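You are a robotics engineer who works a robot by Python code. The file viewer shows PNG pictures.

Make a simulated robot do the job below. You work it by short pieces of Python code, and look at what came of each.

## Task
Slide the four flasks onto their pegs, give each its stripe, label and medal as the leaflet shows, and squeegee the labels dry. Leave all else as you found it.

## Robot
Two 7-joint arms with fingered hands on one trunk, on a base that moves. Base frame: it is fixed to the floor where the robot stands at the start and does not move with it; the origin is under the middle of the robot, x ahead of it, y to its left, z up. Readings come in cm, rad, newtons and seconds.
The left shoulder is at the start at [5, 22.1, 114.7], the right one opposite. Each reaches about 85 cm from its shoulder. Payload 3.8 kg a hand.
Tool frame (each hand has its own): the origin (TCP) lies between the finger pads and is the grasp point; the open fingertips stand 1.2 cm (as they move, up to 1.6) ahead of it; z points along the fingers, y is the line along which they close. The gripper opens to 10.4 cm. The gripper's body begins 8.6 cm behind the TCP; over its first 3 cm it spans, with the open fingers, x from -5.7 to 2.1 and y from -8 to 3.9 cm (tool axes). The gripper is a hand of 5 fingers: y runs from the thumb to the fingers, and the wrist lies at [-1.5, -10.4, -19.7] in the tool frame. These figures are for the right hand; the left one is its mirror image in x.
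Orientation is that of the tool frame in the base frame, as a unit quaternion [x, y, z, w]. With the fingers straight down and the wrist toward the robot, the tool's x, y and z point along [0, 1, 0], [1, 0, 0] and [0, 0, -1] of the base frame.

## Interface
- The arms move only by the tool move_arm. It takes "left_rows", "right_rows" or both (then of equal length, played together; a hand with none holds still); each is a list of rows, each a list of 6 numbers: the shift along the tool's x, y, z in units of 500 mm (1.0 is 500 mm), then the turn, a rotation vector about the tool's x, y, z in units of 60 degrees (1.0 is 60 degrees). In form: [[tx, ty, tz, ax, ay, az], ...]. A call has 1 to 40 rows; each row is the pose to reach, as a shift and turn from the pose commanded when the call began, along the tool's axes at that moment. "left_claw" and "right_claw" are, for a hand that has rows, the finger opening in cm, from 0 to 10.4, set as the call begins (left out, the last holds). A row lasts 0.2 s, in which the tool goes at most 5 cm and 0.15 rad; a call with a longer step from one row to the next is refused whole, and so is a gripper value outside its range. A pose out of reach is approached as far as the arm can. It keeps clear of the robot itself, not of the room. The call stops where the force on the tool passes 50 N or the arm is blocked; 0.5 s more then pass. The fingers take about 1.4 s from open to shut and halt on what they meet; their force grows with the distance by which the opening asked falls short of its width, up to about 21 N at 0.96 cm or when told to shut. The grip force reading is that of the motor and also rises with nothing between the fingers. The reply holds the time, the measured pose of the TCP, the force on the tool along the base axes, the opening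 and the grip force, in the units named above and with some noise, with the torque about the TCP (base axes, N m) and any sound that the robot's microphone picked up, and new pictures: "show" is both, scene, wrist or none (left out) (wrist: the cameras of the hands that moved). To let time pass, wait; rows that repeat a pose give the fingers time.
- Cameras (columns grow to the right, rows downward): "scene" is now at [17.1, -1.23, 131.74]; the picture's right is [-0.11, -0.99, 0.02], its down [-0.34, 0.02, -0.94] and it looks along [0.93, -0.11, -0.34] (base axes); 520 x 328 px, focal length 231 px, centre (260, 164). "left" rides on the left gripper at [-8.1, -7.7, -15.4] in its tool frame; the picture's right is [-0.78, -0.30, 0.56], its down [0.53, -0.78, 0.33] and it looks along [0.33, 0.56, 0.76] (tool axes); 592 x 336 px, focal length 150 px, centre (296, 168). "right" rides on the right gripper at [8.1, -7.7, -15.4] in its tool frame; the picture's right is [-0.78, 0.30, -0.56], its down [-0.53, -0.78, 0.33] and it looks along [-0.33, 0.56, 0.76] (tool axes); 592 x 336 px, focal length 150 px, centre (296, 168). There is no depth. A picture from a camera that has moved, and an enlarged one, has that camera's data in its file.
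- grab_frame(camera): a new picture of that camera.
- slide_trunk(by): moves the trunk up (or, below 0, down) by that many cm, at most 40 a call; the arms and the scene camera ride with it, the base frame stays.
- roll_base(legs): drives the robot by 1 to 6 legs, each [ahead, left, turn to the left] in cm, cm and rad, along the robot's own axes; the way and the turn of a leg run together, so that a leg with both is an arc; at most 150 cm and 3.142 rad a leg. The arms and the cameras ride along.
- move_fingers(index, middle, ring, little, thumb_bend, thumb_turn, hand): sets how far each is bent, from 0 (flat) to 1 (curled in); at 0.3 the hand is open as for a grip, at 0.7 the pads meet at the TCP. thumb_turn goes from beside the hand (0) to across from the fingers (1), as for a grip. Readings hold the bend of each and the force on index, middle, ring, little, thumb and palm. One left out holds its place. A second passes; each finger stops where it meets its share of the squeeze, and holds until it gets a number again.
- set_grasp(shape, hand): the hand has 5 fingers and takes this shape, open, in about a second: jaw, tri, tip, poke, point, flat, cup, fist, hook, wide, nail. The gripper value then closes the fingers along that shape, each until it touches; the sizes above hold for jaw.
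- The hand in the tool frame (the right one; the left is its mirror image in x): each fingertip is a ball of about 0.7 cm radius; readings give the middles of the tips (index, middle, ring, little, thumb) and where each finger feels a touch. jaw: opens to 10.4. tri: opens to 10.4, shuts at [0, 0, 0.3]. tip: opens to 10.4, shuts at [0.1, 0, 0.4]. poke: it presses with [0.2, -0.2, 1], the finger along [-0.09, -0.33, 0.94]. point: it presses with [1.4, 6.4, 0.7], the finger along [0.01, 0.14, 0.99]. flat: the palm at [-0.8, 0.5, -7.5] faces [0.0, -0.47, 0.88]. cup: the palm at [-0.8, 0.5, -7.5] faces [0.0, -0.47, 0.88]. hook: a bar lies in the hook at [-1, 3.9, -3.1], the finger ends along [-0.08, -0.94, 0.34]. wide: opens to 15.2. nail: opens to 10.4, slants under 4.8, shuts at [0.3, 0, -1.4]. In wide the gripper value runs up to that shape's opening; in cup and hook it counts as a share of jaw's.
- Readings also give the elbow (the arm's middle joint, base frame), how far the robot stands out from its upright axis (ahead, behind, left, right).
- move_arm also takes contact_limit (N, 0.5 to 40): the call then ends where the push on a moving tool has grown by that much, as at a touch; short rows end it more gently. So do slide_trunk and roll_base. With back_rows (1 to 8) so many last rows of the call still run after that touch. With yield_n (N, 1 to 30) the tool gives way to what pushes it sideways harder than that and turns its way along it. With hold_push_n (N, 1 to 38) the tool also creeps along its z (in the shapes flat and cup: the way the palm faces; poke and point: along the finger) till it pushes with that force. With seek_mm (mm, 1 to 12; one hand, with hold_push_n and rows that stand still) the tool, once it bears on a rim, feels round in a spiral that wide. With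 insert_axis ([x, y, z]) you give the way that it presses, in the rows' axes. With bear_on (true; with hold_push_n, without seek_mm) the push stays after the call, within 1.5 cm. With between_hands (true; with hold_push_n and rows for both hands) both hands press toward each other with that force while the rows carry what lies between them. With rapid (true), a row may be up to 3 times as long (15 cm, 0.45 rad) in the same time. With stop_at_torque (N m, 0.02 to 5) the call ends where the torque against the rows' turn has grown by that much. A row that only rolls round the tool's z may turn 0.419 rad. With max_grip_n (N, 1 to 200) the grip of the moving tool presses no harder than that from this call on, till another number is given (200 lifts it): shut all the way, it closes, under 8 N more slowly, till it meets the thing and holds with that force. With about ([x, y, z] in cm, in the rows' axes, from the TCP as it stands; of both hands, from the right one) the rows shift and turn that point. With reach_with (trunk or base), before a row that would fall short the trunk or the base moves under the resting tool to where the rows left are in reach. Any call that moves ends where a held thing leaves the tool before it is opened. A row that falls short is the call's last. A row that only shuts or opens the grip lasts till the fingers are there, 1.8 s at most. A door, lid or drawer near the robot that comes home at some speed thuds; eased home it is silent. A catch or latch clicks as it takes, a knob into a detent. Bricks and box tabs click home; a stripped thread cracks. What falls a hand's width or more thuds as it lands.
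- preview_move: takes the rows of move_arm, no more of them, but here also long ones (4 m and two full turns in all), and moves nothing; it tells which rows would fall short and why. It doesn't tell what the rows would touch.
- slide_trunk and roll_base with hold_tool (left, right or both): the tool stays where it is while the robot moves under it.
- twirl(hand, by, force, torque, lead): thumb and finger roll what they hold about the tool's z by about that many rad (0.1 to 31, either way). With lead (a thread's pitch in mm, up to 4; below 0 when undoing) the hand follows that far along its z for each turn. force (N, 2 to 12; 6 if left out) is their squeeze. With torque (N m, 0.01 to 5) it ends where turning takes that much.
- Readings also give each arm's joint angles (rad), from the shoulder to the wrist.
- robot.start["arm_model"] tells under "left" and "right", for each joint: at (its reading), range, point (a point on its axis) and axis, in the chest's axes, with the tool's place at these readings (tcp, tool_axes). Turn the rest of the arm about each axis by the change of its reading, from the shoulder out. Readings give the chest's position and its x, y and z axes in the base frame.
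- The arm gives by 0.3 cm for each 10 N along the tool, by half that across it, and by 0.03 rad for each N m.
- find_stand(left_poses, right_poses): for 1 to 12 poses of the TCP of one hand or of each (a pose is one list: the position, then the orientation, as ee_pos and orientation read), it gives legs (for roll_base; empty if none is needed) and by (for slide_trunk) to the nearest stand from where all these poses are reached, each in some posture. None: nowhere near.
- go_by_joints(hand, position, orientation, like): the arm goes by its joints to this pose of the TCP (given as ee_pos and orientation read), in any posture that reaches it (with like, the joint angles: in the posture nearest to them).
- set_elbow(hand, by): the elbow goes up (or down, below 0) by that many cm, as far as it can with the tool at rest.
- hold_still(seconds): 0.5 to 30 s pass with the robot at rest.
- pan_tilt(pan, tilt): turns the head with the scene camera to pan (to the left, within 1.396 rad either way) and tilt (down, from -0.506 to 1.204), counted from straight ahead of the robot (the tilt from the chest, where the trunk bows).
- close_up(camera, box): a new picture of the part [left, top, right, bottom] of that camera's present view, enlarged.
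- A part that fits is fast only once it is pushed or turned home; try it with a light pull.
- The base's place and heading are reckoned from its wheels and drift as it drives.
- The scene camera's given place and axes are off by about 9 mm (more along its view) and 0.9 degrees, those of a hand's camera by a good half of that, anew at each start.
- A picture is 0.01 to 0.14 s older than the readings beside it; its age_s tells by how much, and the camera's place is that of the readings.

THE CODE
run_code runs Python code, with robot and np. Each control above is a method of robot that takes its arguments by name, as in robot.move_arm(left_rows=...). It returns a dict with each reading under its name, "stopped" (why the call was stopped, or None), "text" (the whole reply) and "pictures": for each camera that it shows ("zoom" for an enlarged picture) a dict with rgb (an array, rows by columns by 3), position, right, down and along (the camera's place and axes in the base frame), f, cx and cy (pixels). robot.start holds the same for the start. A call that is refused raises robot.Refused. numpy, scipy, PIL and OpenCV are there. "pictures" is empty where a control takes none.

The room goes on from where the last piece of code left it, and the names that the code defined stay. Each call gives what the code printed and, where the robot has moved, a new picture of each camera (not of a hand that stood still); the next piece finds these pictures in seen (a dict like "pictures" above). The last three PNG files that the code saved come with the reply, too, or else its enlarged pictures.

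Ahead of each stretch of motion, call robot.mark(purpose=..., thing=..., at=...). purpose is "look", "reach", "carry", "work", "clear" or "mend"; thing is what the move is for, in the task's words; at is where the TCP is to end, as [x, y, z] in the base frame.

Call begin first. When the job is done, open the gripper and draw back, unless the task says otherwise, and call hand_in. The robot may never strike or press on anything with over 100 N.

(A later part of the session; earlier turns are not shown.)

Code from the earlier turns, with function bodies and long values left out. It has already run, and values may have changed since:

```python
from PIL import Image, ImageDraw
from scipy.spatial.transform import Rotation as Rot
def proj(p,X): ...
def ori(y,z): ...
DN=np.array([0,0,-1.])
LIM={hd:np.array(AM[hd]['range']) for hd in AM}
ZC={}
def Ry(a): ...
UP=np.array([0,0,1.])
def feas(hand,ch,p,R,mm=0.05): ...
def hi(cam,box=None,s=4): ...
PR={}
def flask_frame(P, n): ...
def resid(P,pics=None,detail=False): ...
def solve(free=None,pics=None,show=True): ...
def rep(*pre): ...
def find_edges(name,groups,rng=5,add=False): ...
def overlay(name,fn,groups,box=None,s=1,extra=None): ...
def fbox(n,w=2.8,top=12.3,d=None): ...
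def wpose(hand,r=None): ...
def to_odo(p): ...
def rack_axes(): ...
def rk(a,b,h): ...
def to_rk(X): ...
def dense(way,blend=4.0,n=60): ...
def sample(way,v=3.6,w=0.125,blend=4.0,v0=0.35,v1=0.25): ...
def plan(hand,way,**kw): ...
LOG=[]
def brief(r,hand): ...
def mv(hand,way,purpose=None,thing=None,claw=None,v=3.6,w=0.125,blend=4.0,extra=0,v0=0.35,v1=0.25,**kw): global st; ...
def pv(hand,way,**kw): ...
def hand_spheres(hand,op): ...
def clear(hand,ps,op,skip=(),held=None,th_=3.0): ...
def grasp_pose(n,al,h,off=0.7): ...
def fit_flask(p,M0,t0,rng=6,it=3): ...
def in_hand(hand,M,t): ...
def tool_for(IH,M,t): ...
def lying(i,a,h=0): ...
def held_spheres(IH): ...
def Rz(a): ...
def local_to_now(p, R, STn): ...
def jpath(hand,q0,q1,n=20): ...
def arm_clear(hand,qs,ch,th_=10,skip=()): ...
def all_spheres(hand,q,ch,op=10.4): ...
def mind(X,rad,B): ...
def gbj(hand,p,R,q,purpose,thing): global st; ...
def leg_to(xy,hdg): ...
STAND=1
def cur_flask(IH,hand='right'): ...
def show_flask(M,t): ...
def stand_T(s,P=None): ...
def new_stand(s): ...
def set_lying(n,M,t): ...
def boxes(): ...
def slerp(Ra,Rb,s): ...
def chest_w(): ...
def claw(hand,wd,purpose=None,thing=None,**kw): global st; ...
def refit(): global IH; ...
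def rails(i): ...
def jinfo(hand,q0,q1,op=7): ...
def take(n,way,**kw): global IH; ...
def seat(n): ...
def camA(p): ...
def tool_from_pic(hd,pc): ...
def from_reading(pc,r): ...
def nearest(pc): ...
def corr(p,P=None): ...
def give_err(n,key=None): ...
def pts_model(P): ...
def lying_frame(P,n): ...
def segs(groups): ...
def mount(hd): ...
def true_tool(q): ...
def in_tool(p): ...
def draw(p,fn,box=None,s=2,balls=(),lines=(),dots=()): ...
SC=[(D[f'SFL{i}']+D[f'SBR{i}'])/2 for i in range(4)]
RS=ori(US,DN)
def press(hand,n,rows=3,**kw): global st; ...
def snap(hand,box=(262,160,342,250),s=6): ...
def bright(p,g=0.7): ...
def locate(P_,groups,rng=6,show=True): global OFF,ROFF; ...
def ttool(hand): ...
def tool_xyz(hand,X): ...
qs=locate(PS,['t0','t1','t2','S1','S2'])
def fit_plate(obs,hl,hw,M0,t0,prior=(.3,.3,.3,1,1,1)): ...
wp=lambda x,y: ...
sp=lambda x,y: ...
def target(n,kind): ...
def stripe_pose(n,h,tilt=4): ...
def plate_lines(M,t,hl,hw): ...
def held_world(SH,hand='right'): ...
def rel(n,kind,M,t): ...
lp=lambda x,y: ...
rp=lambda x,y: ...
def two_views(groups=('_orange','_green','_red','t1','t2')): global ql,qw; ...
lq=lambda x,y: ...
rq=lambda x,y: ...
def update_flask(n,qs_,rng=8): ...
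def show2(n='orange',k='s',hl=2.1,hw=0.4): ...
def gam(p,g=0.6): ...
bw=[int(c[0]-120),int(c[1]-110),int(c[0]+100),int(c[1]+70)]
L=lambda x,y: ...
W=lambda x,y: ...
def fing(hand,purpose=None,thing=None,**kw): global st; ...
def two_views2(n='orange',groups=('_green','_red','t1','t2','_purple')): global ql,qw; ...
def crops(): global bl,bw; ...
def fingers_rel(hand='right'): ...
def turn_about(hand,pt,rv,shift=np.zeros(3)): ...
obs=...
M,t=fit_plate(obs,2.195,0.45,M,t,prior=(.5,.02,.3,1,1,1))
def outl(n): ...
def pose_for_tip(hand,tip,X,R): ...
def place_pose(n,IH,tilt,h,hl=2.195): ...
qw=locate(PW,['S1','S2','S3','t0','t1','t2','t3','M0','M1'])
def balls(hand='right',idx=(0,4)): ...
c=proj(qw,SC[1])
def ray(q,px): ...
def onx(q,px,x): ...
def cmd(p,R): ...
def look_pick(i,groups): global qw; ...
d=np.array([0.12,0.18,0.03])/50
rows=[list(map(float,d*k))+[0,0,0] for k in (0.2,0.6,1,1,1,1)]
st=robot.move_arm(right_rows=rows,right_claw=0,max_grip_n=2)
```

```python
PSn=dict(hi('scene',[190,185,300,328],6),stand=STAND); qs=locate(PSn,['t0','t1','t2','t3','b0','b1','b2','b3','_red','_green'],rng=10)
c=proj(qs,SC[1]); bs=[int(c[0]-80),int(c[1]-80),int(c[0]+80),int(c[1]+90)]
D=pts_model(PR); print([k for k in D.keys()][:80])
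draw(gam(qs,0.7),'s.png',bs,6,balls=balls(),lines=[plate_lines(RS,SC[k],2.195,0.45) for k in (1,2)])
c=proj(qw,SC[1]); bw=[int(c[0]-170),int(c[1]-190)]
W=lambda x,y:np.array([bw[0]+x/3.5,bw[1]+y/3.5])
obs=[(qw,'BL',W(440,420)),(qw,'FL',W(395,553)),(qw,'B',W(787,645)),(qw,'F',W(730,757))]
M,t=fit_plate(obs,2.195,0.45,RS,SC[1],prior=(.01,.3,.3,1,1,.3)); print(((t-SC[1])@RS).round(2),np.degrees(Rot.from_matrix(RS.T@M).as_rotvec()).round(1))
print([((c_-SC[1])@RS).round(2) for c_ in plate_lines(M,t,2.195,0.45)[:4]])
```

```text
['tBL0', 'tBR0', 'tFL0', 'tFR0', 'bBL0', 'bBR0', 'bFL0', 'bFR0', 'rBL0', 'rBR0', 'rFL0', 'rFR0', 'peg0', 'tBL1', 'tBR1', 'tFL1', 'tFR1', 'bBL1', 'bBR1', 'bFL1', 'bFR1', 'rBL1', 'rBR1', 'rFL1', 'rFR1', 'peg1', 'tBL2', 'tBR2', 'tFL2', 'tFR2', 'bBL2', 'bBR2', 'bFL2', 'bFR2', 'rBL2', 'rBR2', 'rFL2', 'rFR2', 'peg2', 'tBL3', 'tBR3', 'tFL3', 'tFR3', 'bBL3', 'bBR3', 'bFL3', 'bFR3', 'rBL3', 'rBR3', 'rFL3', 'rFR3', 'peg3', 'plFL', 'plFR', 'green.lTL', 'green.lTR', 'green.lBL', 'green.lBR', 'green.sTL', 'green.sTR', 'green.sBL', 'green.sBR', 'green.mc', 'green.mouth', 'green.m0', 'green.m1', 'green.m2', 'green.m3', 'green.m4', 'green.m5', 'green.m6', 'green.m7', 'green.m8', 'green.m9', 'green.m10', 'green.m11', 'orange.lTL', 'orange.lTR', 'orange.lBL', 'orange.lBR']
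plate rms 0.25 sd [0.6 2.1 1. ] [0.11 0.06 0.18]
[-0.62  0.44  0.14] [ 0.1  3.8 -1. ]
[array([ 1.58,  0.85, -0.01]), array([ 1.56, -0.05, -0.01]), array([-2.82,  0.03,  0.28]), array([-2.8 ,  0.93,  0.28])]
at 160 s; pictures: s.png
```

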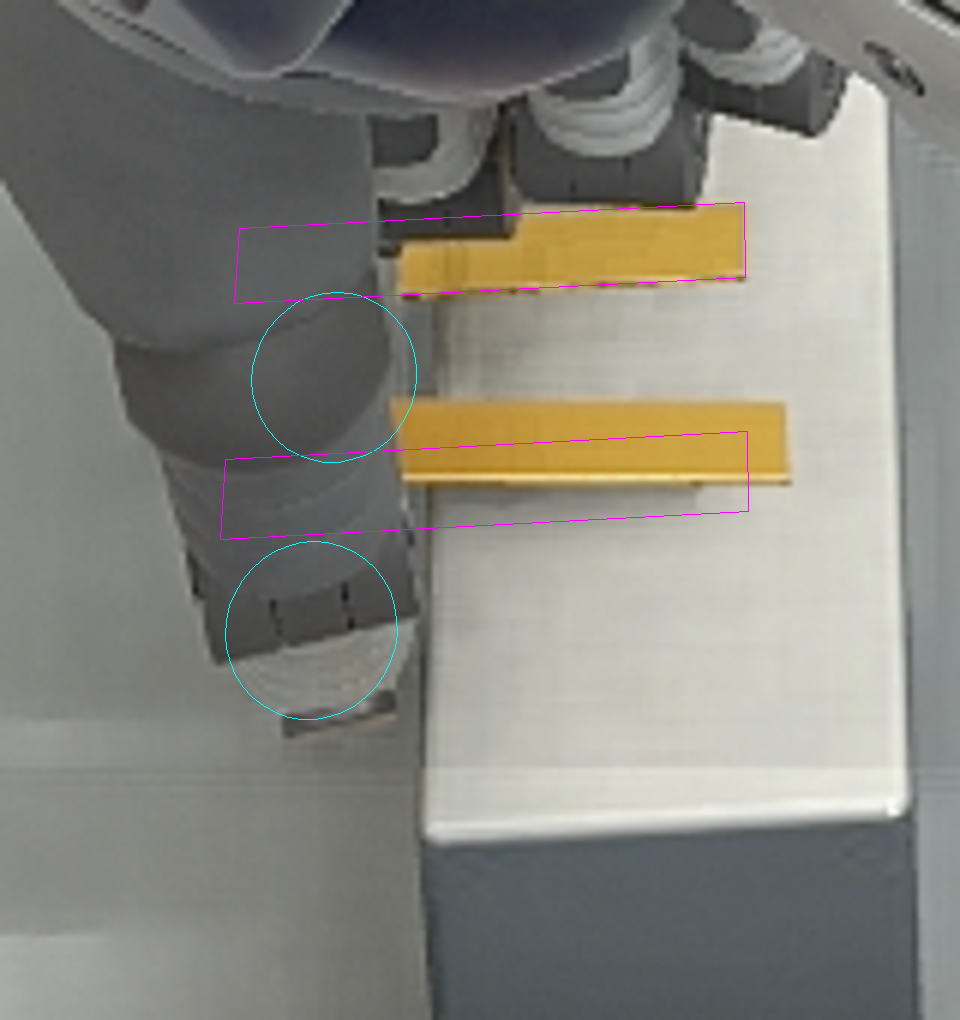

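```python
S_=lambda x,y:np.array([bs[0]+x/6,bs[1]+y/6])
obs+= [(qs,'BR',S_(786,403)),(qs,'FR',S_(790,478)),(qs,'B',S_(392,400)),(qs,'F',S_(403,475))]
M,t=fit_plate(obs,2.195,0.45,RS,SC[1],prior=(.3,.3,.3,1,1,1)); print(((t-SC[1])@RS).round(2),np.degrees(Rot.from_matrix(RS.T@M).as_rotvec()).round(1))
print([((c_-SC[1])@RS).round(2) for c_ in plate_lines(M,t,2.195,0.45)[:4]])
z=hi('scene',[225,222,250,245],6); Image.fromarray(z['rgb']).resize((1050,966),Image.BICUBIC).save('s.png')
```

```text
plate rms 0.48 sd [1.1 0.7 0.4] [0.02 0.01 0.03]
[-0.36  0.25 -0.26] [ 1.7  6.3 -2.2]
[array([ 1.83,  0.62, -0.49]), array([ 1.8 , -0.28, -0.51]), array([-2.56, -0.12, -0.03]), array([-2.53,  0.78, -0.  ])]
at 160 s; pictures: s.png
```

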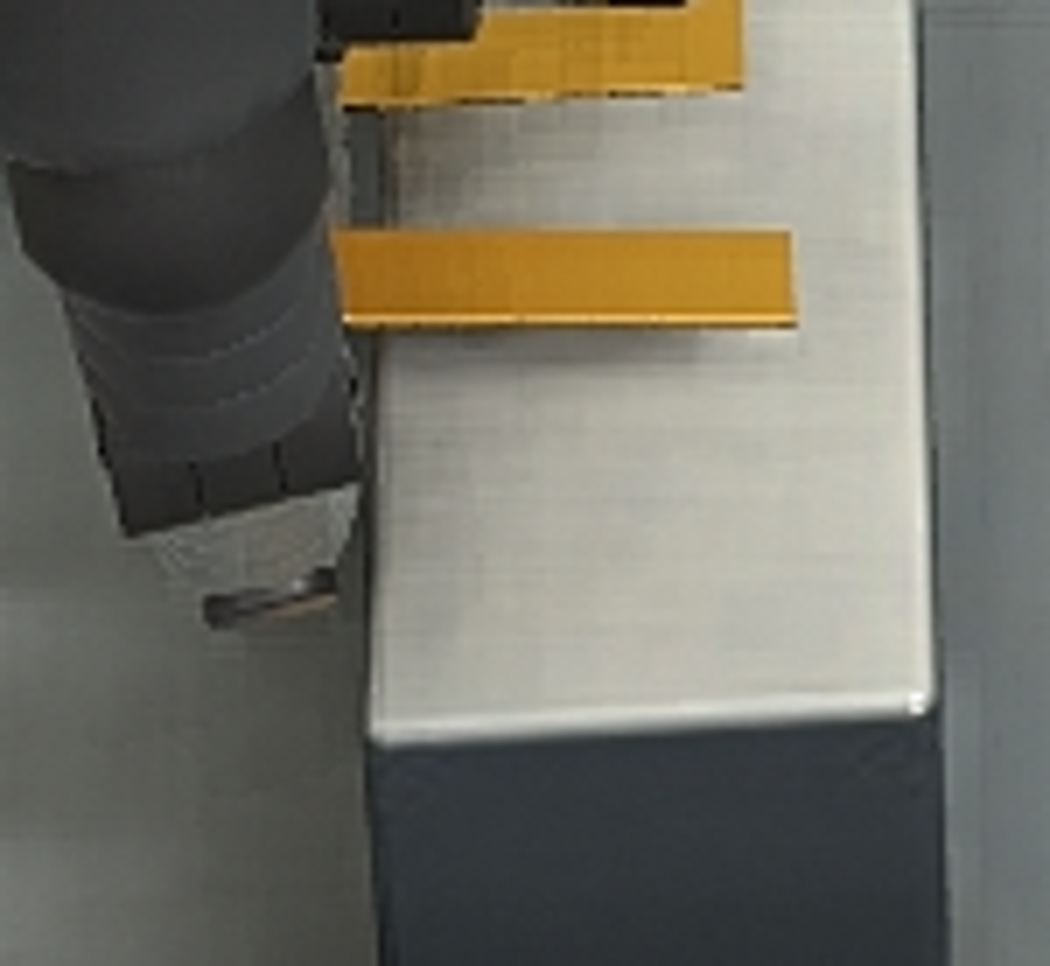

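```python
M1,t1=M.copy(),t.copy()
p,R=wpose('right')
Rn=RS@Rz(np.radians(0))@Ry(np.radians(8))
pin=t1+M1[:,0]*1.35      # pinch point on the sheet
def nail_pose(pin,Rn,loc=(0.3,-0.06,-1.05)): return cmd(pin-Rn@np.array(loc),Rn)
pn,Rc=nail_pose(pin,Rn); print(to_rk(pn),feas('right',chest_w(),pn,Rc))
mv('right',[(p+UP*0.8+RS[:,1]*0.15,R,0.4),(pn+UP*3.6,Rc)],'mend','stripe',v=1.2,w=0.06)
st=robot.set_grasp(shape='nail',hand='right'); brief(st,'right')
mv('right',[(pn+UP*2.8,Rc,0.3),(pn+UP*0.9,Rc)],'reach','stripe',claw=1.3,v=0.45,v0=0.3,extra=0)
def look_pick2(M_,t_,groups,others=()):
    global qw,bw
    PW=snap('right',(200,110,380,260),6); qw=locate(PW,groups)
    p,R=ttool('right'); print(st['right_fingertips'][0],st['right_fingertips'][4],'sheet in tool',(R.T@(t_-p)).round(2),'pinch pt',(R.T@(t_+M_[:,0]*1.35-p)).round(2))
    c=proj(qw,t_); bw=[int(c[0]-150),int(c[1]-190),int(c[0]+150),int(c[1]+110)]
    draw(gam(qw,0.7),'w.png',bw,3.5,balls=balls(),lines=[plate_lines(M_,t_,2.195,0.45)]+[plate_lines(RS,SC[k],2.195,0.45) for k in others])
look_pick2(M1,t1,['S2','S3','t0','t1','t2','t3','M0','M1'],(2,3))
```

```text
[11.054  7.605  4.161] k0 [-10,140] best 0.53@85 q=[ 1.3  0.1 -1.6  0.9  0.8 -0.9  1.2] el=[ 46. -34. 120.]
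     k1 [45,140] best 0.53@85 q=[ 1.3  0.1 -1.6  0.9 -2.3  0.9 -2. ] el=[ 46. -34. 120.]
t=161.0 stop=None right rk=[11.02  7.36  7.96] F=[0.1, 0.3, -0.2] T=[0.01, 0.03, -0.01] w=1.7 gf=0.0 ff=[0.0, 0.0, 0.0, 0.0, 0.0, 0.0] el=[ 43. -33. 114.] q=[0.984, 0.068, -0.942, 1.044, 0.386, -1.119, 0.859]
   | right joints allow a turn about the tool's z of: [0.698, -1.222]
   rows 5 err [-0.03 -0.25  0.2 ] [-0.    -0.001  0.001]
t=161.9 stop=None right rk=[11.06  7.36  7.92] F=[0.2, 0.2, -0.2] T=[0.04, -0.03, -0.02] w=9.84 gf=0.0 ff=[0.0, 0.1, 0.1, 0.0, 0.0, 0.0] el=[ 43. -33. 114.] q=[0.986, 0.066, -0.942, 1.04, 0.386, -1.119, 0.859]
t=164.1 stop=None right rk=[11.17  7.78  4.95] F=[0.1, -0.5, 0.3] T=[0.04, 0.0, 0.02] w=1.31 gf=0.0 ff=[0.0, 0.0, 0.1, 0.0, 0.0, 0.0] el=[ 42. -32. 113.] q=[0.96, 0.04, -0.955, 0.97, 0.36, -1.049, 0.864]
   | right joints allow a turn about the tool's z of: [0.698, -1.047]
   rows 9 err [ 0.12  0.18 -0.11] [-0.    -0.001  0.001]
locate 24 rms 0.29 true [10.89  7.79  5.07] off [-0.29  0.01  0.11] [-0.002  0.001  0.001]
[0.39, 1.22, -1.35] [0.37, -1.55, -1.49] sheet in tool [-1.44  0.08 -0.35] pinch pt [-0.09  0.03 -0.31]
at 164 s; pictures: scene, right, w.png
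```

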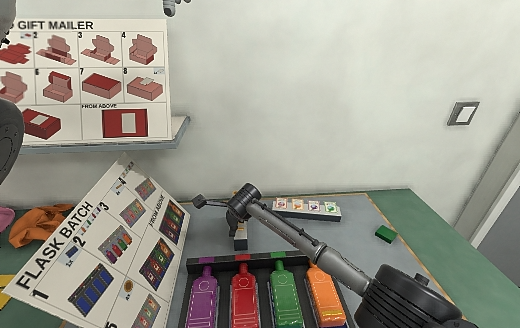

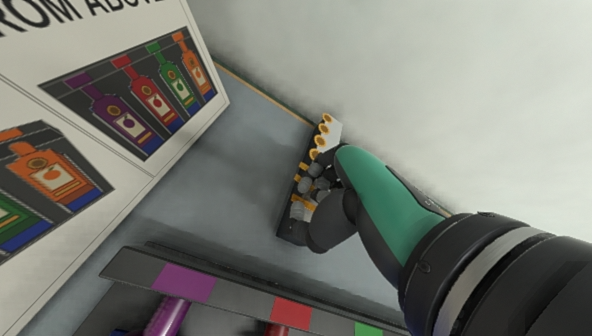

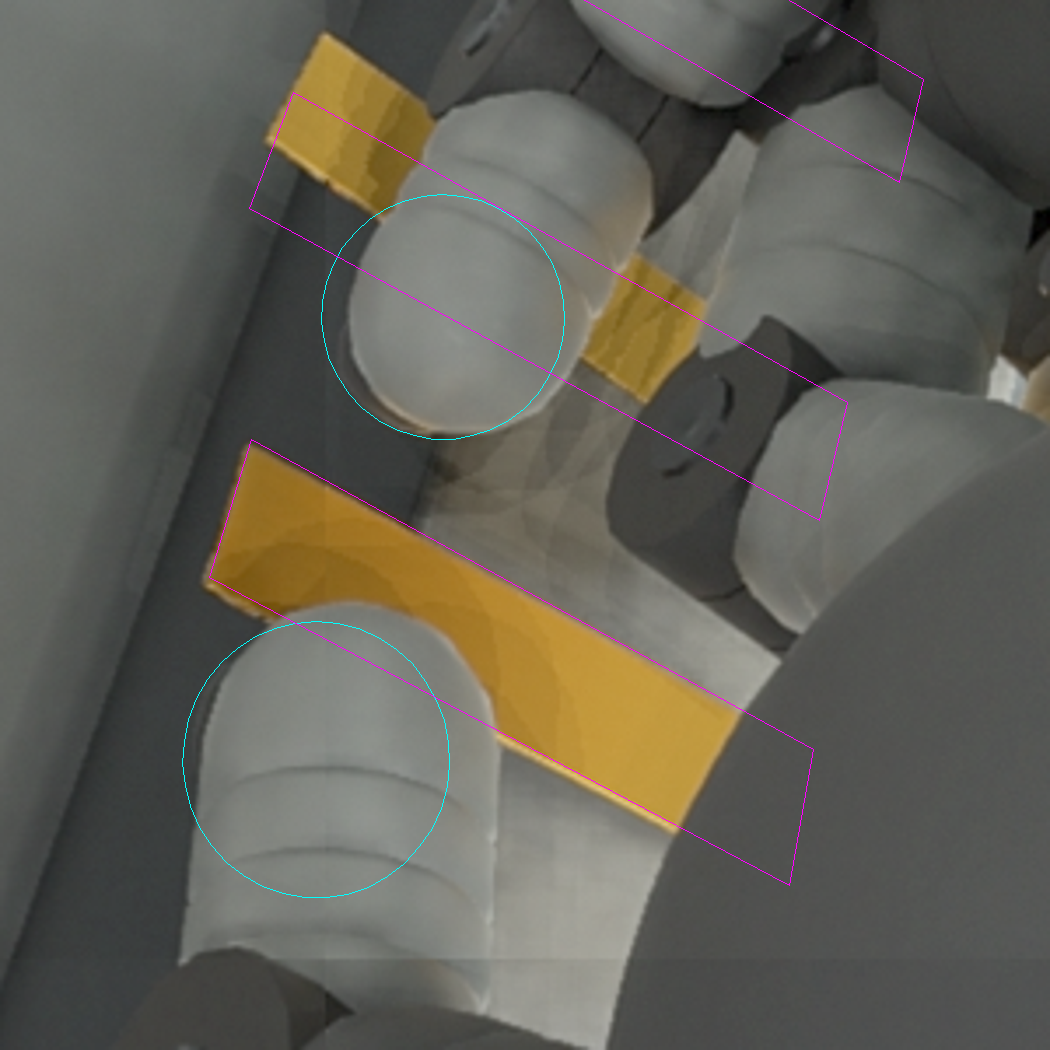

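```python
def scene_loc(box=(190,185,300,328),groups=('t0','t1','t2','t3','b0','b1','b2','b3','_red','_green')):
    global qs
    PSn=dict(hi('scene',list(box),6),stand=STAND); qs=locate(PSn,list(groups),rng=10)
scene_loc()
c=proj(qs,SC[1]); bs=[int(c[0]-80),int(c[1]-80),int(c[0]+80),int(c[1]+90)]
draw(gam(qs,0.7),'s.png',bs,6,balls=balls(),lines=[plate_lines(M1,t1,2.195,0.45),plate_lines(RS,SC[2],2.195,0.45)])
obs=[(qw,'BL',W2(325,33)) for W2 in [lambda x,y:np.array([bw[0]+x/3.5,bw[1]+y/3.5])]]
W=lambda x,y:np.array([bw[0]+x/3.5,bw[1]+y/3.5])
obs=[(qw,'BL',W(325,33)),(qw,'FL',W(267,137)),(qw,'B',W(638,255)),(qw,'B',W(703,303)),(qw,'F',W(583,355)),(qw,'F',W(645,402))]
M2,t2=fit_plate(obs,2.195,0.45,RS,SC[2],prior=(.03,.3,.3,1,1,.3)); print(((t2-SC[2])@RS).round(2),np.degrees(Rot.from_matrix(RS.T@M2).as_rotvec()).round(1))
print([((c_-SC[2])@RS).round(2) for c_ in plate_lines(M2,t2,2.195,0.45)[:4]])
```

```text
plate rms 0.275 sd [1.3 1.5 1. ] [0.16 0.02 0.23]
[0.   0.27 0.02] [ 0.1 -0.6  7.3]
[array([2.12, 0.99, 0.05]), array([2.24, 0.1 , 0.04]), array([-2.12, -0.46, -0.  ]), array([-2.23,  0.43, -0.  ])]
at 164 s; pictures: s.png
```

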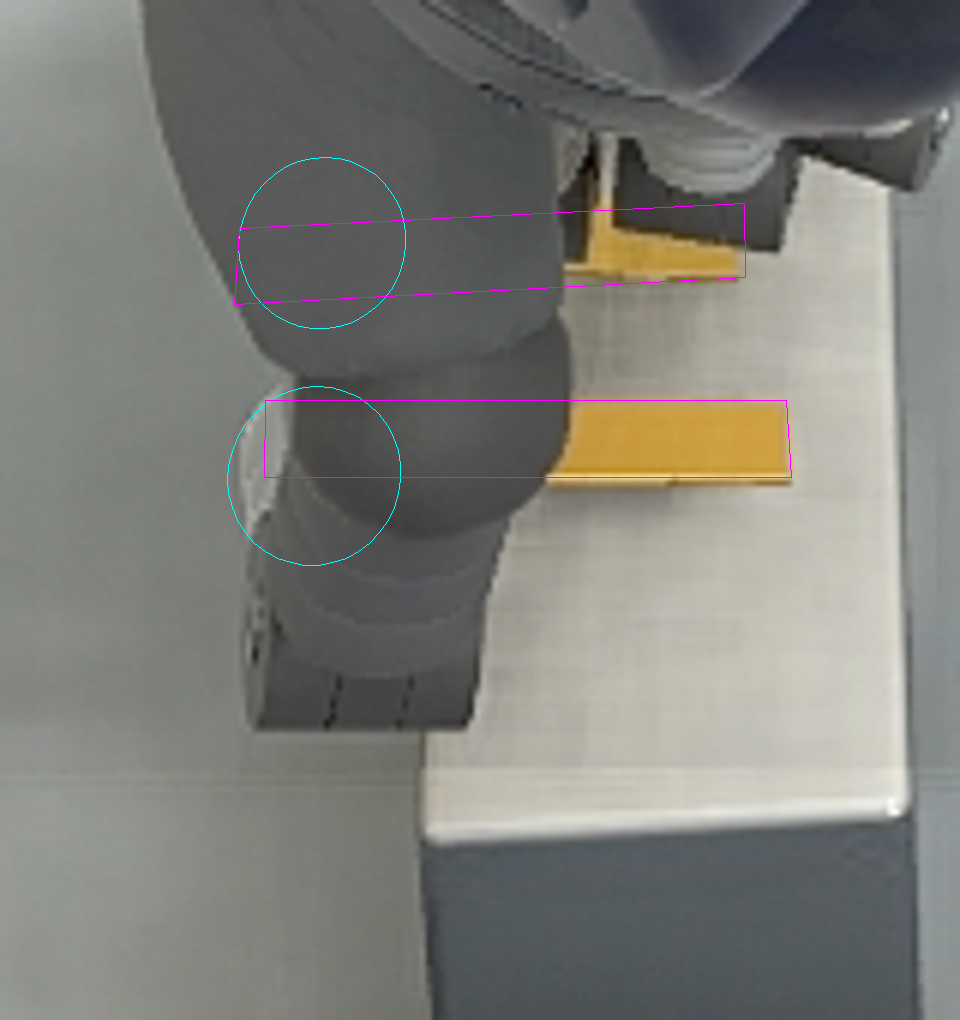

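```python
pn,Rc=nail_pose(pin,Rn,loc=(0.25,-0.12,-1.08))
mv('right',[(pn+UP*0.5,Rc,0.2),(pn,Rc)],'reach','stripe',v=0.4,extra=1)
look_pick2(M1,t1,['S3','t0','t1','t2','t3','M0','M1','M2','M3'],(3,))
```

```text
t=165.4 stop=None right rk=[11.15  7.39  4.16] F=[0.6, 0.2, 1.2] T=[-0.02, 0.01, -0.04] w=1.33 gf=0.1 ff=[0.1, 0.0, 0.0, 0.0, 0.0, 0.0] el=[ 42. -32. 113.] q=[0.951, 0.038, -0.951, 0.949, 0.354, -1.023, 0.869]
   | right joints allow a turn about the tool's z of: [0.698, -1.047]
   rows 6 err [-0.17 -0.16  0.02] [ 0.006 -0.001 -0.007]
locate 45 rms 0.22 true [11.15  7.52  4.13] off [ 0.    0.14 -0.03] [-0.001 -0.     0.001]
[0.3, 1.3, -1.44] [0.21, -1.46, -1.56] sheet in tool [-1.04 -0.17 -1.25] pinch pt [ 0.3  -0.23 -1.2 ]
at 165 s; pictures: scene, right, w.png
```

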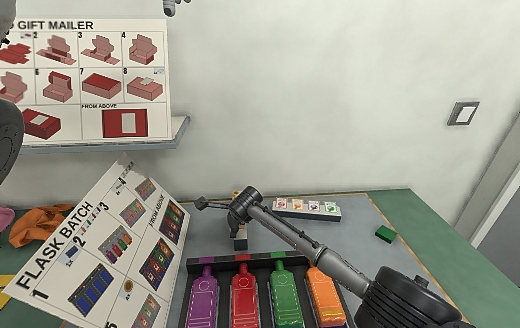

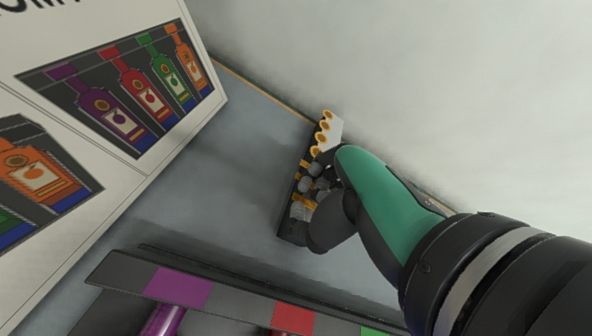

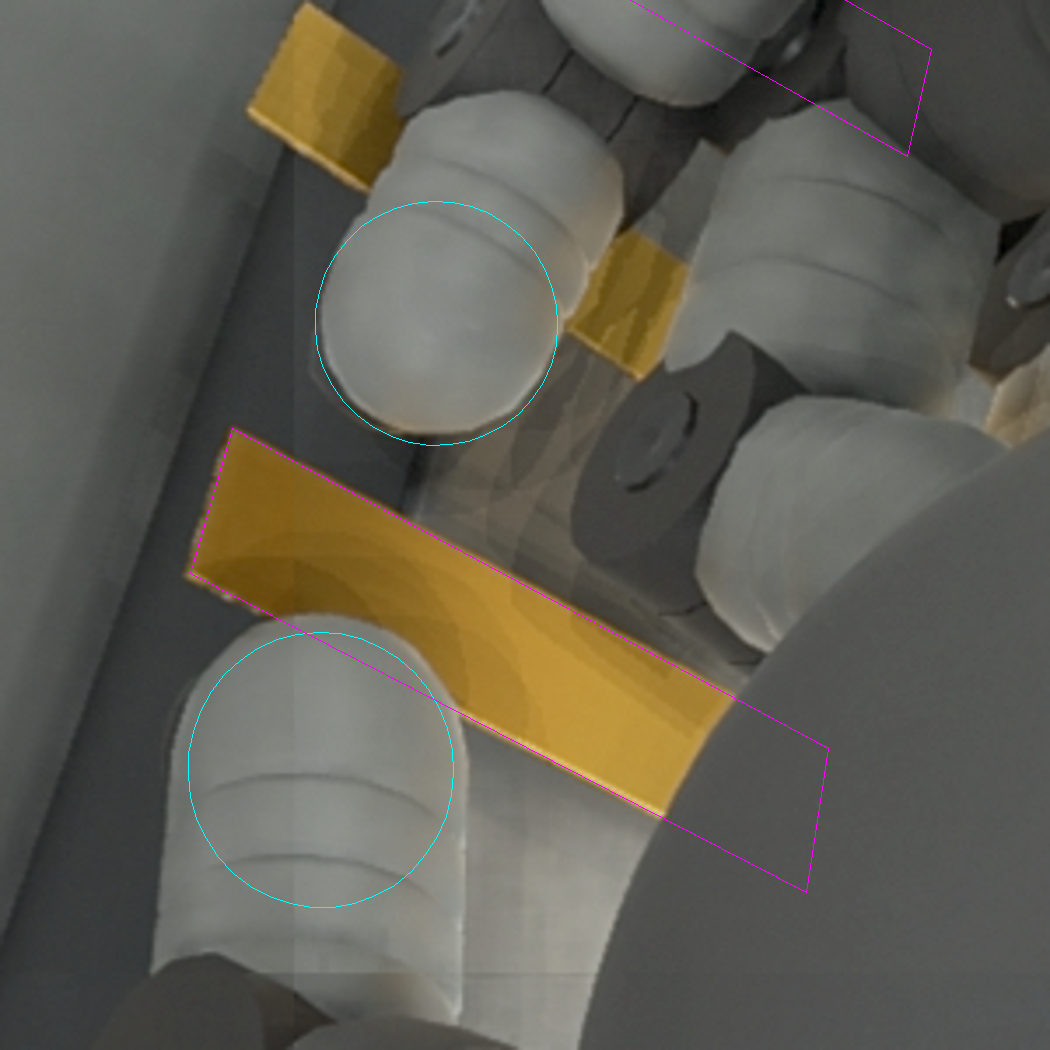

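```python
robot.mark(purpose='reach',thing='stripe',at=st['right_ee_pos'])
d=np.array([0.0,-0.10,-0.13])/50
rows=[list(map(float,d*k))+[0,0,0] for k in (1,1,1,1,1,1)]
st=robot.move_arm(right_rows=rows,right_claw=0,max_grip_n=1); LOG.append(st); brief(st,'right')
look_pick2(M1,t1,['S3','t0','t1','t2','t3','M0','M1','M2','M3'],(3,))
```

```text
t=166.8 stop=stopped in row 5 (right hand): the held thing left the tool; the commanded pose is now the measured one right rk=[11.04  7.32  4.18] F=[0.8, 0.0, -0.1] T=[-0.03, -0.03, 0.02] w=0.15 gf=1.4 ff=[0.3, 0.1, 0.0, 0.1, 0.3, 0.0] el=[ 42. -32. 113.] q=[0.951, 0.04, -0.949, 0.958, 0.354, -1.03, 0.871]
   | left_mean force: [0.1, 0.03, 0.04]
   | right_mean force: [-0.17, -0.18, -0.05]
   | right_touch: [[0.22, 0.05, -0.84], -, -, -, [-0.09, -0.6, -0.8]]
   | right joints allow a turn about the tool's z of: [0.698, -1.047]
   | stopped in row 5 (right hand): the held thing left the tool; the commanded pose is now the measured one
locate 45 rms 0.19 true [11.05  7.55  4.33] off [0.01 0.23 0.15] [-0.002  0.002  0.001]
[0.39, 0.65, -1.24] [0.29, -1.19, -1.54] sheet in tool [-1.1  -0.07 -1.06] pinch pt [ 0.25 -0.13 -1.01]
at 167 s; pictures: scene, right, w.png
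```

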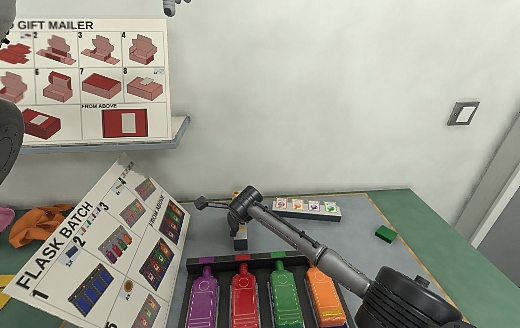

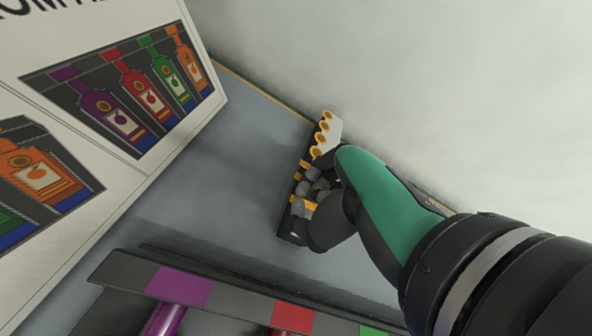

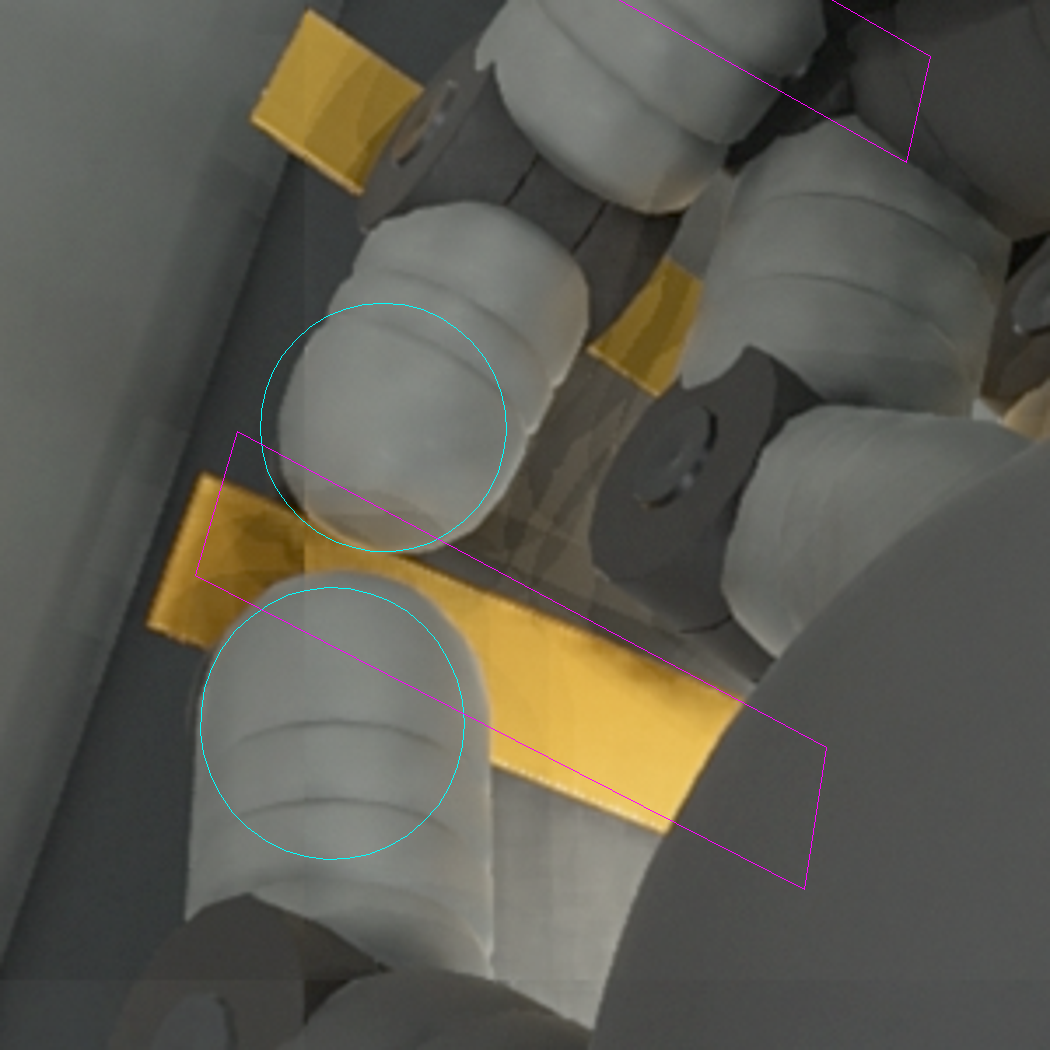

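```python
p,R=wpose('right')
mv('right',[(p+UP*1.6,R)],'carry','stripe',v=0.5,extra=1)
print(st['right_fingertips'][0],st['right_fingertips'][4])
PW=snap('right',(200,110,380,260),6); qw=locate(PW,['S3','t0','t1','t2','t3','M0','M1','M2','M3']); scene_loc()
p,R=ttool('right'); cc=p+R@np.array([-1.0,-0.2,-0.85])
c=proj(qw,cc); bw=[int(c[0]-150),int(c[1]-150),int(c[0]+150),int(c[1]+110)]; draw(gam(qw,0.7),'w.png',bw,3.5)
c=proj(qs,cc); bs=[int(c[0]-80),int(c[1]-70),int(c[0]+80),int(c[1]+70)]; draw(gam(qs,0.7),'s.png',bs,6)
```

```text
t=167.7 stop=stopped in row 3 (right hand): the held thing left the tool; the commanded pose is now the measured one right rk=[10.93  7.53  4.53] F=[0.0, 0.8, 0.1] T=[0.05, -0.01, 0.0] w=0.12 gf=1.3 ff=[0.0, 0.0, 0.1, 0.0, 0.0, 0.1] el=[ 42. -32. 113.] q=[0.948, 0.045, -0.948, 0.974, 0.353, -1.038, 0.873]
   | right joints allow a turn about the tool's z of: [0.698, -1.047]
   | stopped in row 3 (right hand): the held thing left the tool; the commanded pose is now the measured one
   rows 7 err [-0.12  0.21 -1.26] [ 0.  0. -0.]
[0.34, 0.46, -1.36] [0.22, -1.1, -1.49]
locate 47 rms 0.2 true [10.92  7.56  4.51] off [-0.    0.03 -0.02] [-0.002  0.001 -0.   ]
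at 168 s; pictures: scene, w.png, s.png
```

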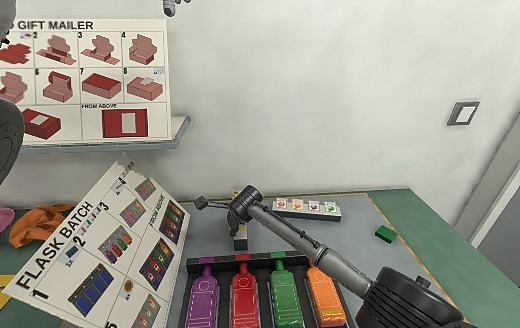

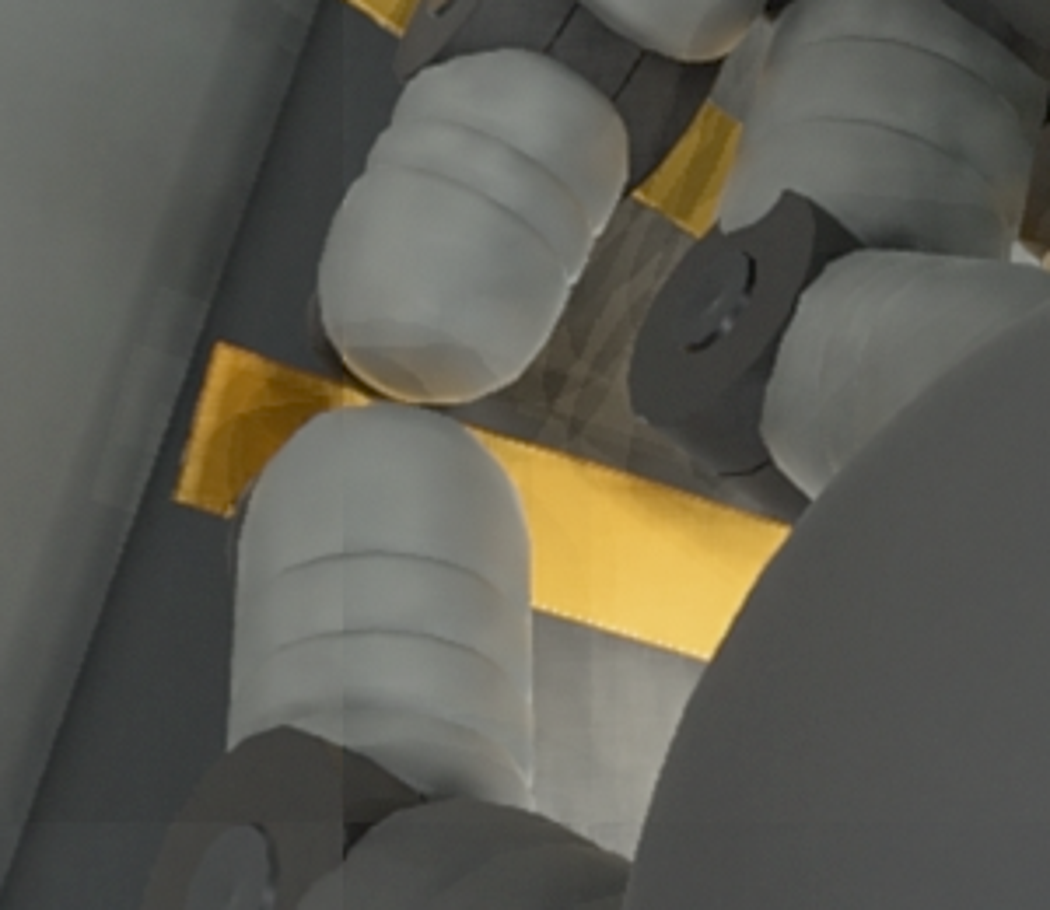

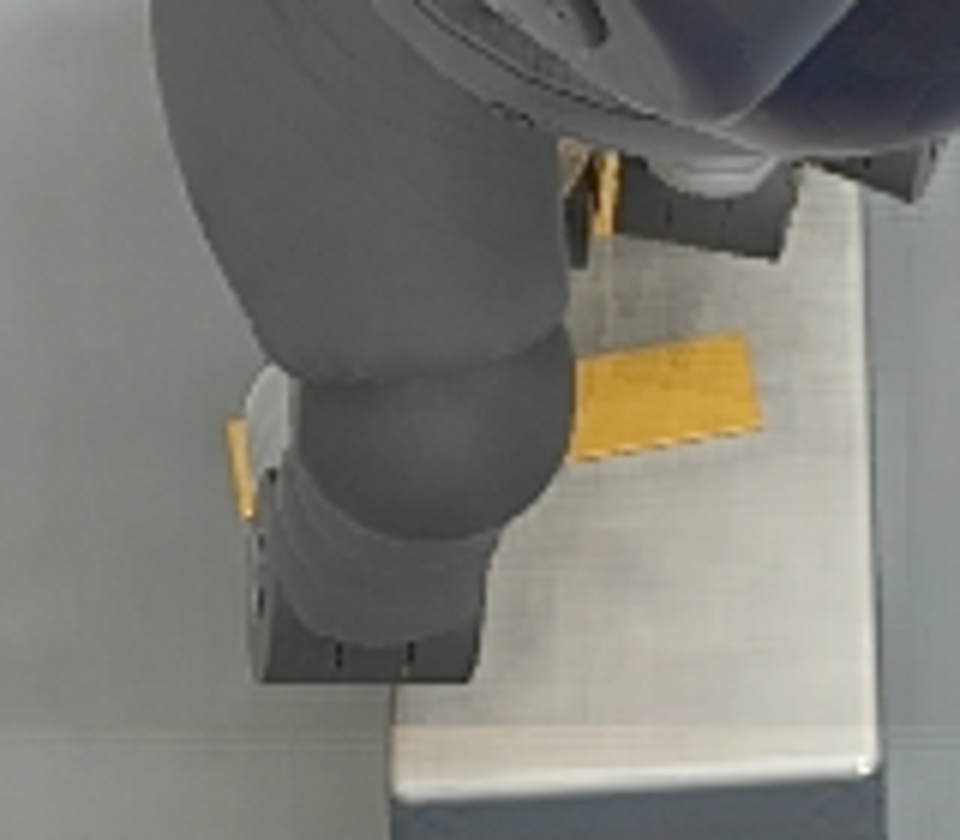

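```python
W=lambda x,y:np.array([bw[0]+x/3.5,bw[1]+y/3.5]); S_=lambda x,y:np.array([bs[0]+x/6,bs[1]+y/6])
obs=[(qw,'BL',W(218,343)),(qw,'FL',W(177,497)),(qw,'B',W(470,427)),(qw,'B',W(788,526)),(qw,'F',W(533,607)),(qw,'F',W(708,657)),
     (qs,'BR',S_(743,332)),(qs,'FR',S_(762,427)),(qs,'BL',S_(225,421)),(qs,'FL',S_(243,517)),(qs,'F',S_(575,460)),(qs,'B',S_(580,358))]
M,t=fit_plate(obs,2.195,0.45,M1,t1,prior=(1,.3,.3,1,1,1)); print(((t-SC[1])@RS).round(2),np.degrees(Rot.from_matrix(RS.T@M).as_rotvec()).round(1))
print([((c_-SC[1])@RS).round(2) for c_ in plate_lines(M,t,2.195,0.45)[:4]])
p,R=ttool('right'); print('in tool',np.degrees(Rot.from_matrix(R.T@M).as_rotvec()).round(1),[(R.T@(c_-p)).round(2) for c_ in plate_lines(M,t,2.195,0.45)[:4]])
for e in (0.45,-0.45): print((R.T@(t+M@[1.3,e,0]-p)).round(2))
```

```text
plate rms 0.4 sd [1.7 0.6 0.3] [0.01 0.01 0.02]
[-0.34  0.09 -0.11] [-13.4   1.3  -9.3]
[array([ 1.9 ,  0.16, -0.22]), array([ 1.76, -0.7 , -0.02]), array([-2.57,  0.01, -0.  ]), array([-2.43,  0.87, -0.21])]
in tool [-12.5  -6.9 -10.7] [array([ 1.1 , -0.05, -0.53]), array([ 0.93, -0.91, -0.34]), array([-3.36, -0.16, -0.95]), array([-3.18,  0.7 , -1.13])]
[ 0.23  0.1  -0.65]
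[ 0.05 -0.76 -0.47]
at 168 s; pictures: none, as the robot has not moved
```

```python
claw('right',1.1,'mend','stripe',max_grip_n=200)
PW=snap('right',(200,110,380,260),6); qw=locate(PW,['S3','t0','t1','t2','t3','M0','M1','M2','M3']); scene_loc()
c=proj(qw,cc); bw=[int(c[0]-150),int(c[1]-150),int(c[0]+150),int(c[1]+110)]; draw(gam(qw,0.7),'w.png',bw,3.5,lines=[plate_lines(M,t,2.195,0.45)])
c=proj(qs,cc); bs=[int(c[0]-80),int(c[1]-70),int(c[0]+80),int(c[1]+70)]; draw(gam(qs,0.7),'s.png',bs,6,lines=[plate_lines(M,t,2.195,0.45)])
print(LIM)
```

```text
t=168.6 stop=None right rk=[10.94  7.54  4.49] F=[-0.3, 0.2, -0.2] T=[0.0, 0.07, -0.01] w=1.0 gf=0.1 ff=[0.0, 0.1, 0.1, 0.0, 0.0, 0.0] el=[ 42. -32. 113.] q=[0.948, 0.044, -0.948, 0.97, 0.353, -1.037, 0.873]
   | left_mean force: [0.11, 0.12, -0.05]
   | right_mean force: [0.01, -0.08, 0.05]
   | right joints allow a turn about the tool's z of: [0.698, -1.047]
locate 45 rms 0.21 true [10.94  7.57  4.46] off [ 0.    0.03 -0.03] [-0.002  0.001  0.   ]
{'left': array([[-1.152,  2.967],
       [-0.401,  2.566],
       [-2.566,  2.566],
       [ 0.035,  2.513],
       [-2.862,  2.862],
       [-2.007,  2.007],
       [-3.002,  3.002]]), 'right': array([[-1.152,  2.967],
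       [-0.401,  2.566],
       [-2.566,  2.566],
       [ 0.035,  2.513],
       [-2.862,  2.862],
       [-2.007,  2.007],
       [-3.002,  3.002]])}
at 169 s; pictures: scene, right, w.png, s.png
```

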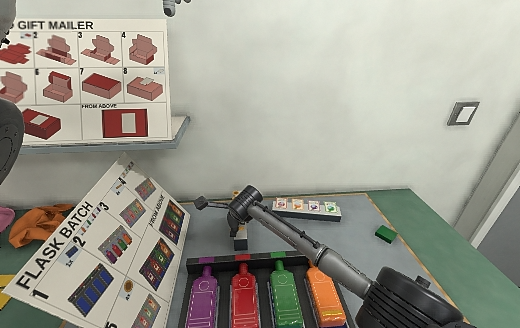

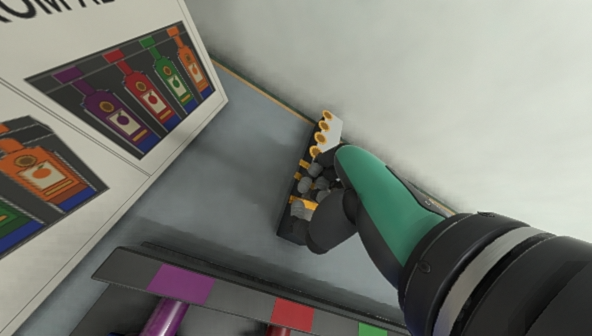

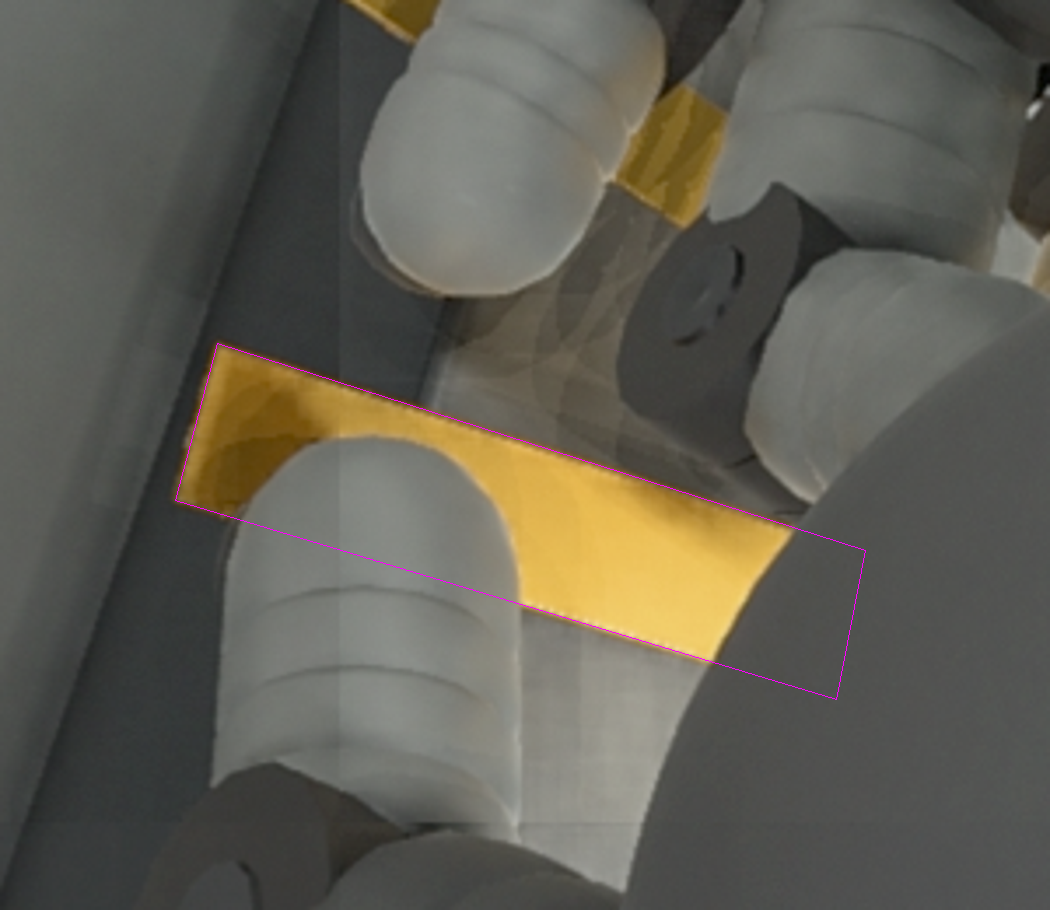

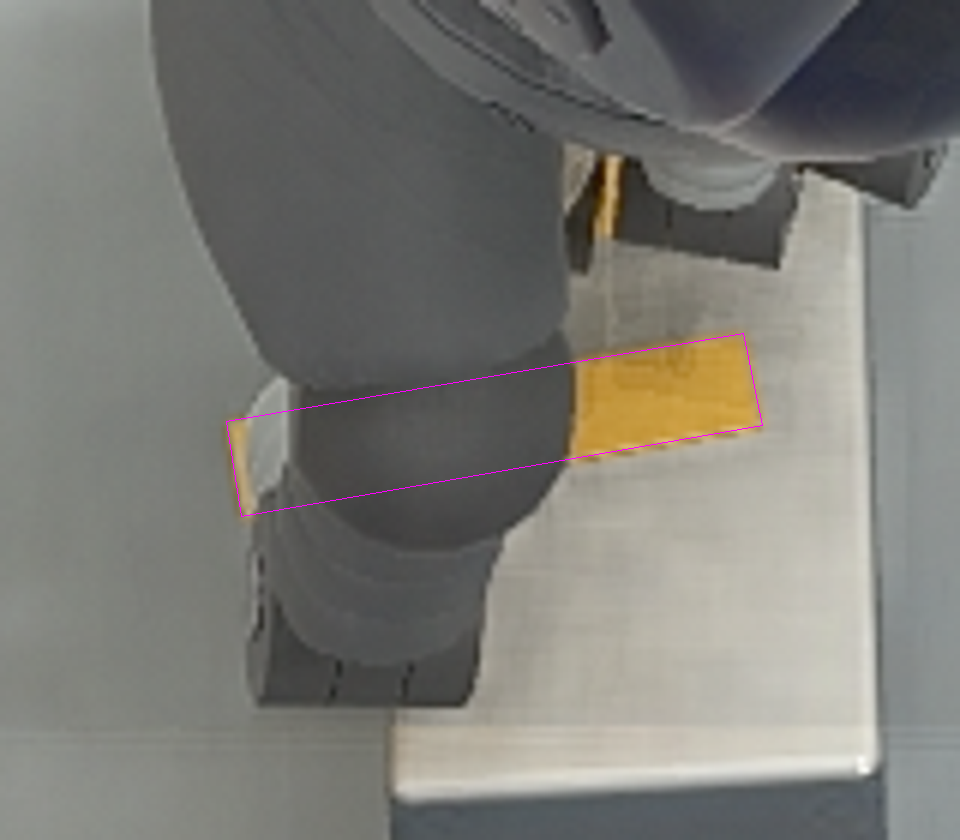

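```python
M1,t1=M.copy(),t.copy()
def endon(M,al):
    a=np.radians(al); return ori(M[:,0]*np.sin(a)+M[:,2]*np.cos(a),-M[:,0]*np.cos(a)+M[:,2]*np.sin(a))
def flatM(M): x=M[:,0].copy(); x[2]=0; x/=np.linalg.norm(x); return np.stack([x,np.cross(DN,x),DN],1)
ch=chest_w()
for nm,(M_,t_) in (('s1',(M1,t1)),('s2',(M2,t2)),('s3',(RS,SC[3]))):
    for al in (35,50):
        R=endon(flatM(M_),al); p=t_+M_[:,0]*1.6; print(nm,al,feas('left',ch,p,R))
for n in ('green','red','purple'):
    Mt,ct=target(n,'s'); R=endon(Mt,55); p=ct+Mt[:,0]*1.4+UP*1.1; print(n,feas('left',ch,p,R))
print(st['left_joint angles'], st['trunk travel left (down, up)'])
```

```text
s1 35 k0 [-40,140] best 0.57@80 q=[ 1.3  0.2 -1.4  0.6  1.6 -1.2  2.1] el=[ 46.  13. 121.]
     k1 [-40,-40] best 0.06@-40 q=[ 1.1 -0.3  0.6  0.6  2.8  1.5 -1.5] el=[ 43.   3. 117.]
     k1 [5,140] best 0.57@80 q=[ 1.3  0.2 -1.4  0.6 -1.5  1.2 -1.1] el=[ 46.  13. 121.]
s1 50 out of reach
s2 35 out of reach
s2 50 out of reach
s3 35 out of reach
s3 50 out of reach
green k0 [35,70] best 0.18@50 q=[ 0.8  0.2 -1.2  1.7  0.8 -1.8  2.8] el=[ 40.  14. 110.]
     k0 [145,155] best 0.10@150 q=[ 2.1 -0.2 -2.5  1.7  2.2 -0.7  2.9] el=[ 44.   4. 140.]
     k1 [35,155] best 0.63@95 q=[ 1.5  0.2 -1.8  1.7 -1.7  1.3 -0.1] el=[ 47.  15. 125.]
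red k0 [40,90] best 0.22@60 q=[ 0.9  0.5 -1.2  1.9  1.  -1.8  2.8] el=[ 39.  23. 112.]
     k0 [140,140] best 0.06@140 q=[ 2.   0.2 -2.5  1.9  1.9 -0.7  2.9] el=[ 45.  14. 140.]
     k1 [40,140] best 0.62@95 q=[ 1.5  0.5 -1.8  1.9 -1.8  1.3 -0.2] el=[ 44.  23. 125.]
purple k0 [45,130] best 0.34@70 q=[ 0.9  0.8 -1.2  2.   1.  -1.6  2.7] el=[ 35.  30. 116.]
     k1 [45,130] best 0.49@85 q=[ 1.2  0.9 -1.6  2.  -1.9  1.5 -0.4] el=[ 38.  31. 121.]
[1.82, 0.08, -0.546, 1.129, 0.513, -1.92, 0.48] [-36.5, 9.2]
at 169 s; pictures: none, as the robot has not moved
```

```python
seen_=[]
for s_ in [robot.start]+LOG:
    if 'chest position' in s_:
        x,y,h=s_['robot x, y, heading']; c=np.array(s_['chest position']); A=np.array(s_['chest axes'])
        d=Rz(-h)@(c-[x,y,0]); key=(round(c[2]),)
        if key not in [k[0] for k in seen_]: seen_.append((key,d.round(2),round(float(-np.arcsin(A[0][2])),3),s_['trunk travel left (down, up)'],s_.get('stands out'),[x,y,h]))
for k in seen_: print(k)
print(ZC['left']['S'],ZC['right']['S'])
```

```text
((115,), array([  1.05,  -0.12, 115.18]), 0.142, [-22.5, 23.1], [65.3, 31.6, 31.4, 57.4], [0.01, 0.02, 0.001])
((124,), array([ -1.37,  -0.16, 124.17]), 0.055, [-31.4, 14.3], [66.1, 35.4, 34.8, 33.8], [18.7, -4.72, 0.342])
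((129,), array([ -2.38,  -0.22, 129.3 ]), 0.024, [-36.4, 9.3], [63.2, 35.4, 33.1, 51.8], [18.71, -4.72, 0.342])
[ 3.971 22.12   0.02 ] [  3.97 -22.1    0.02]
at 169 s; pictures: none, as the robot has not moved
```

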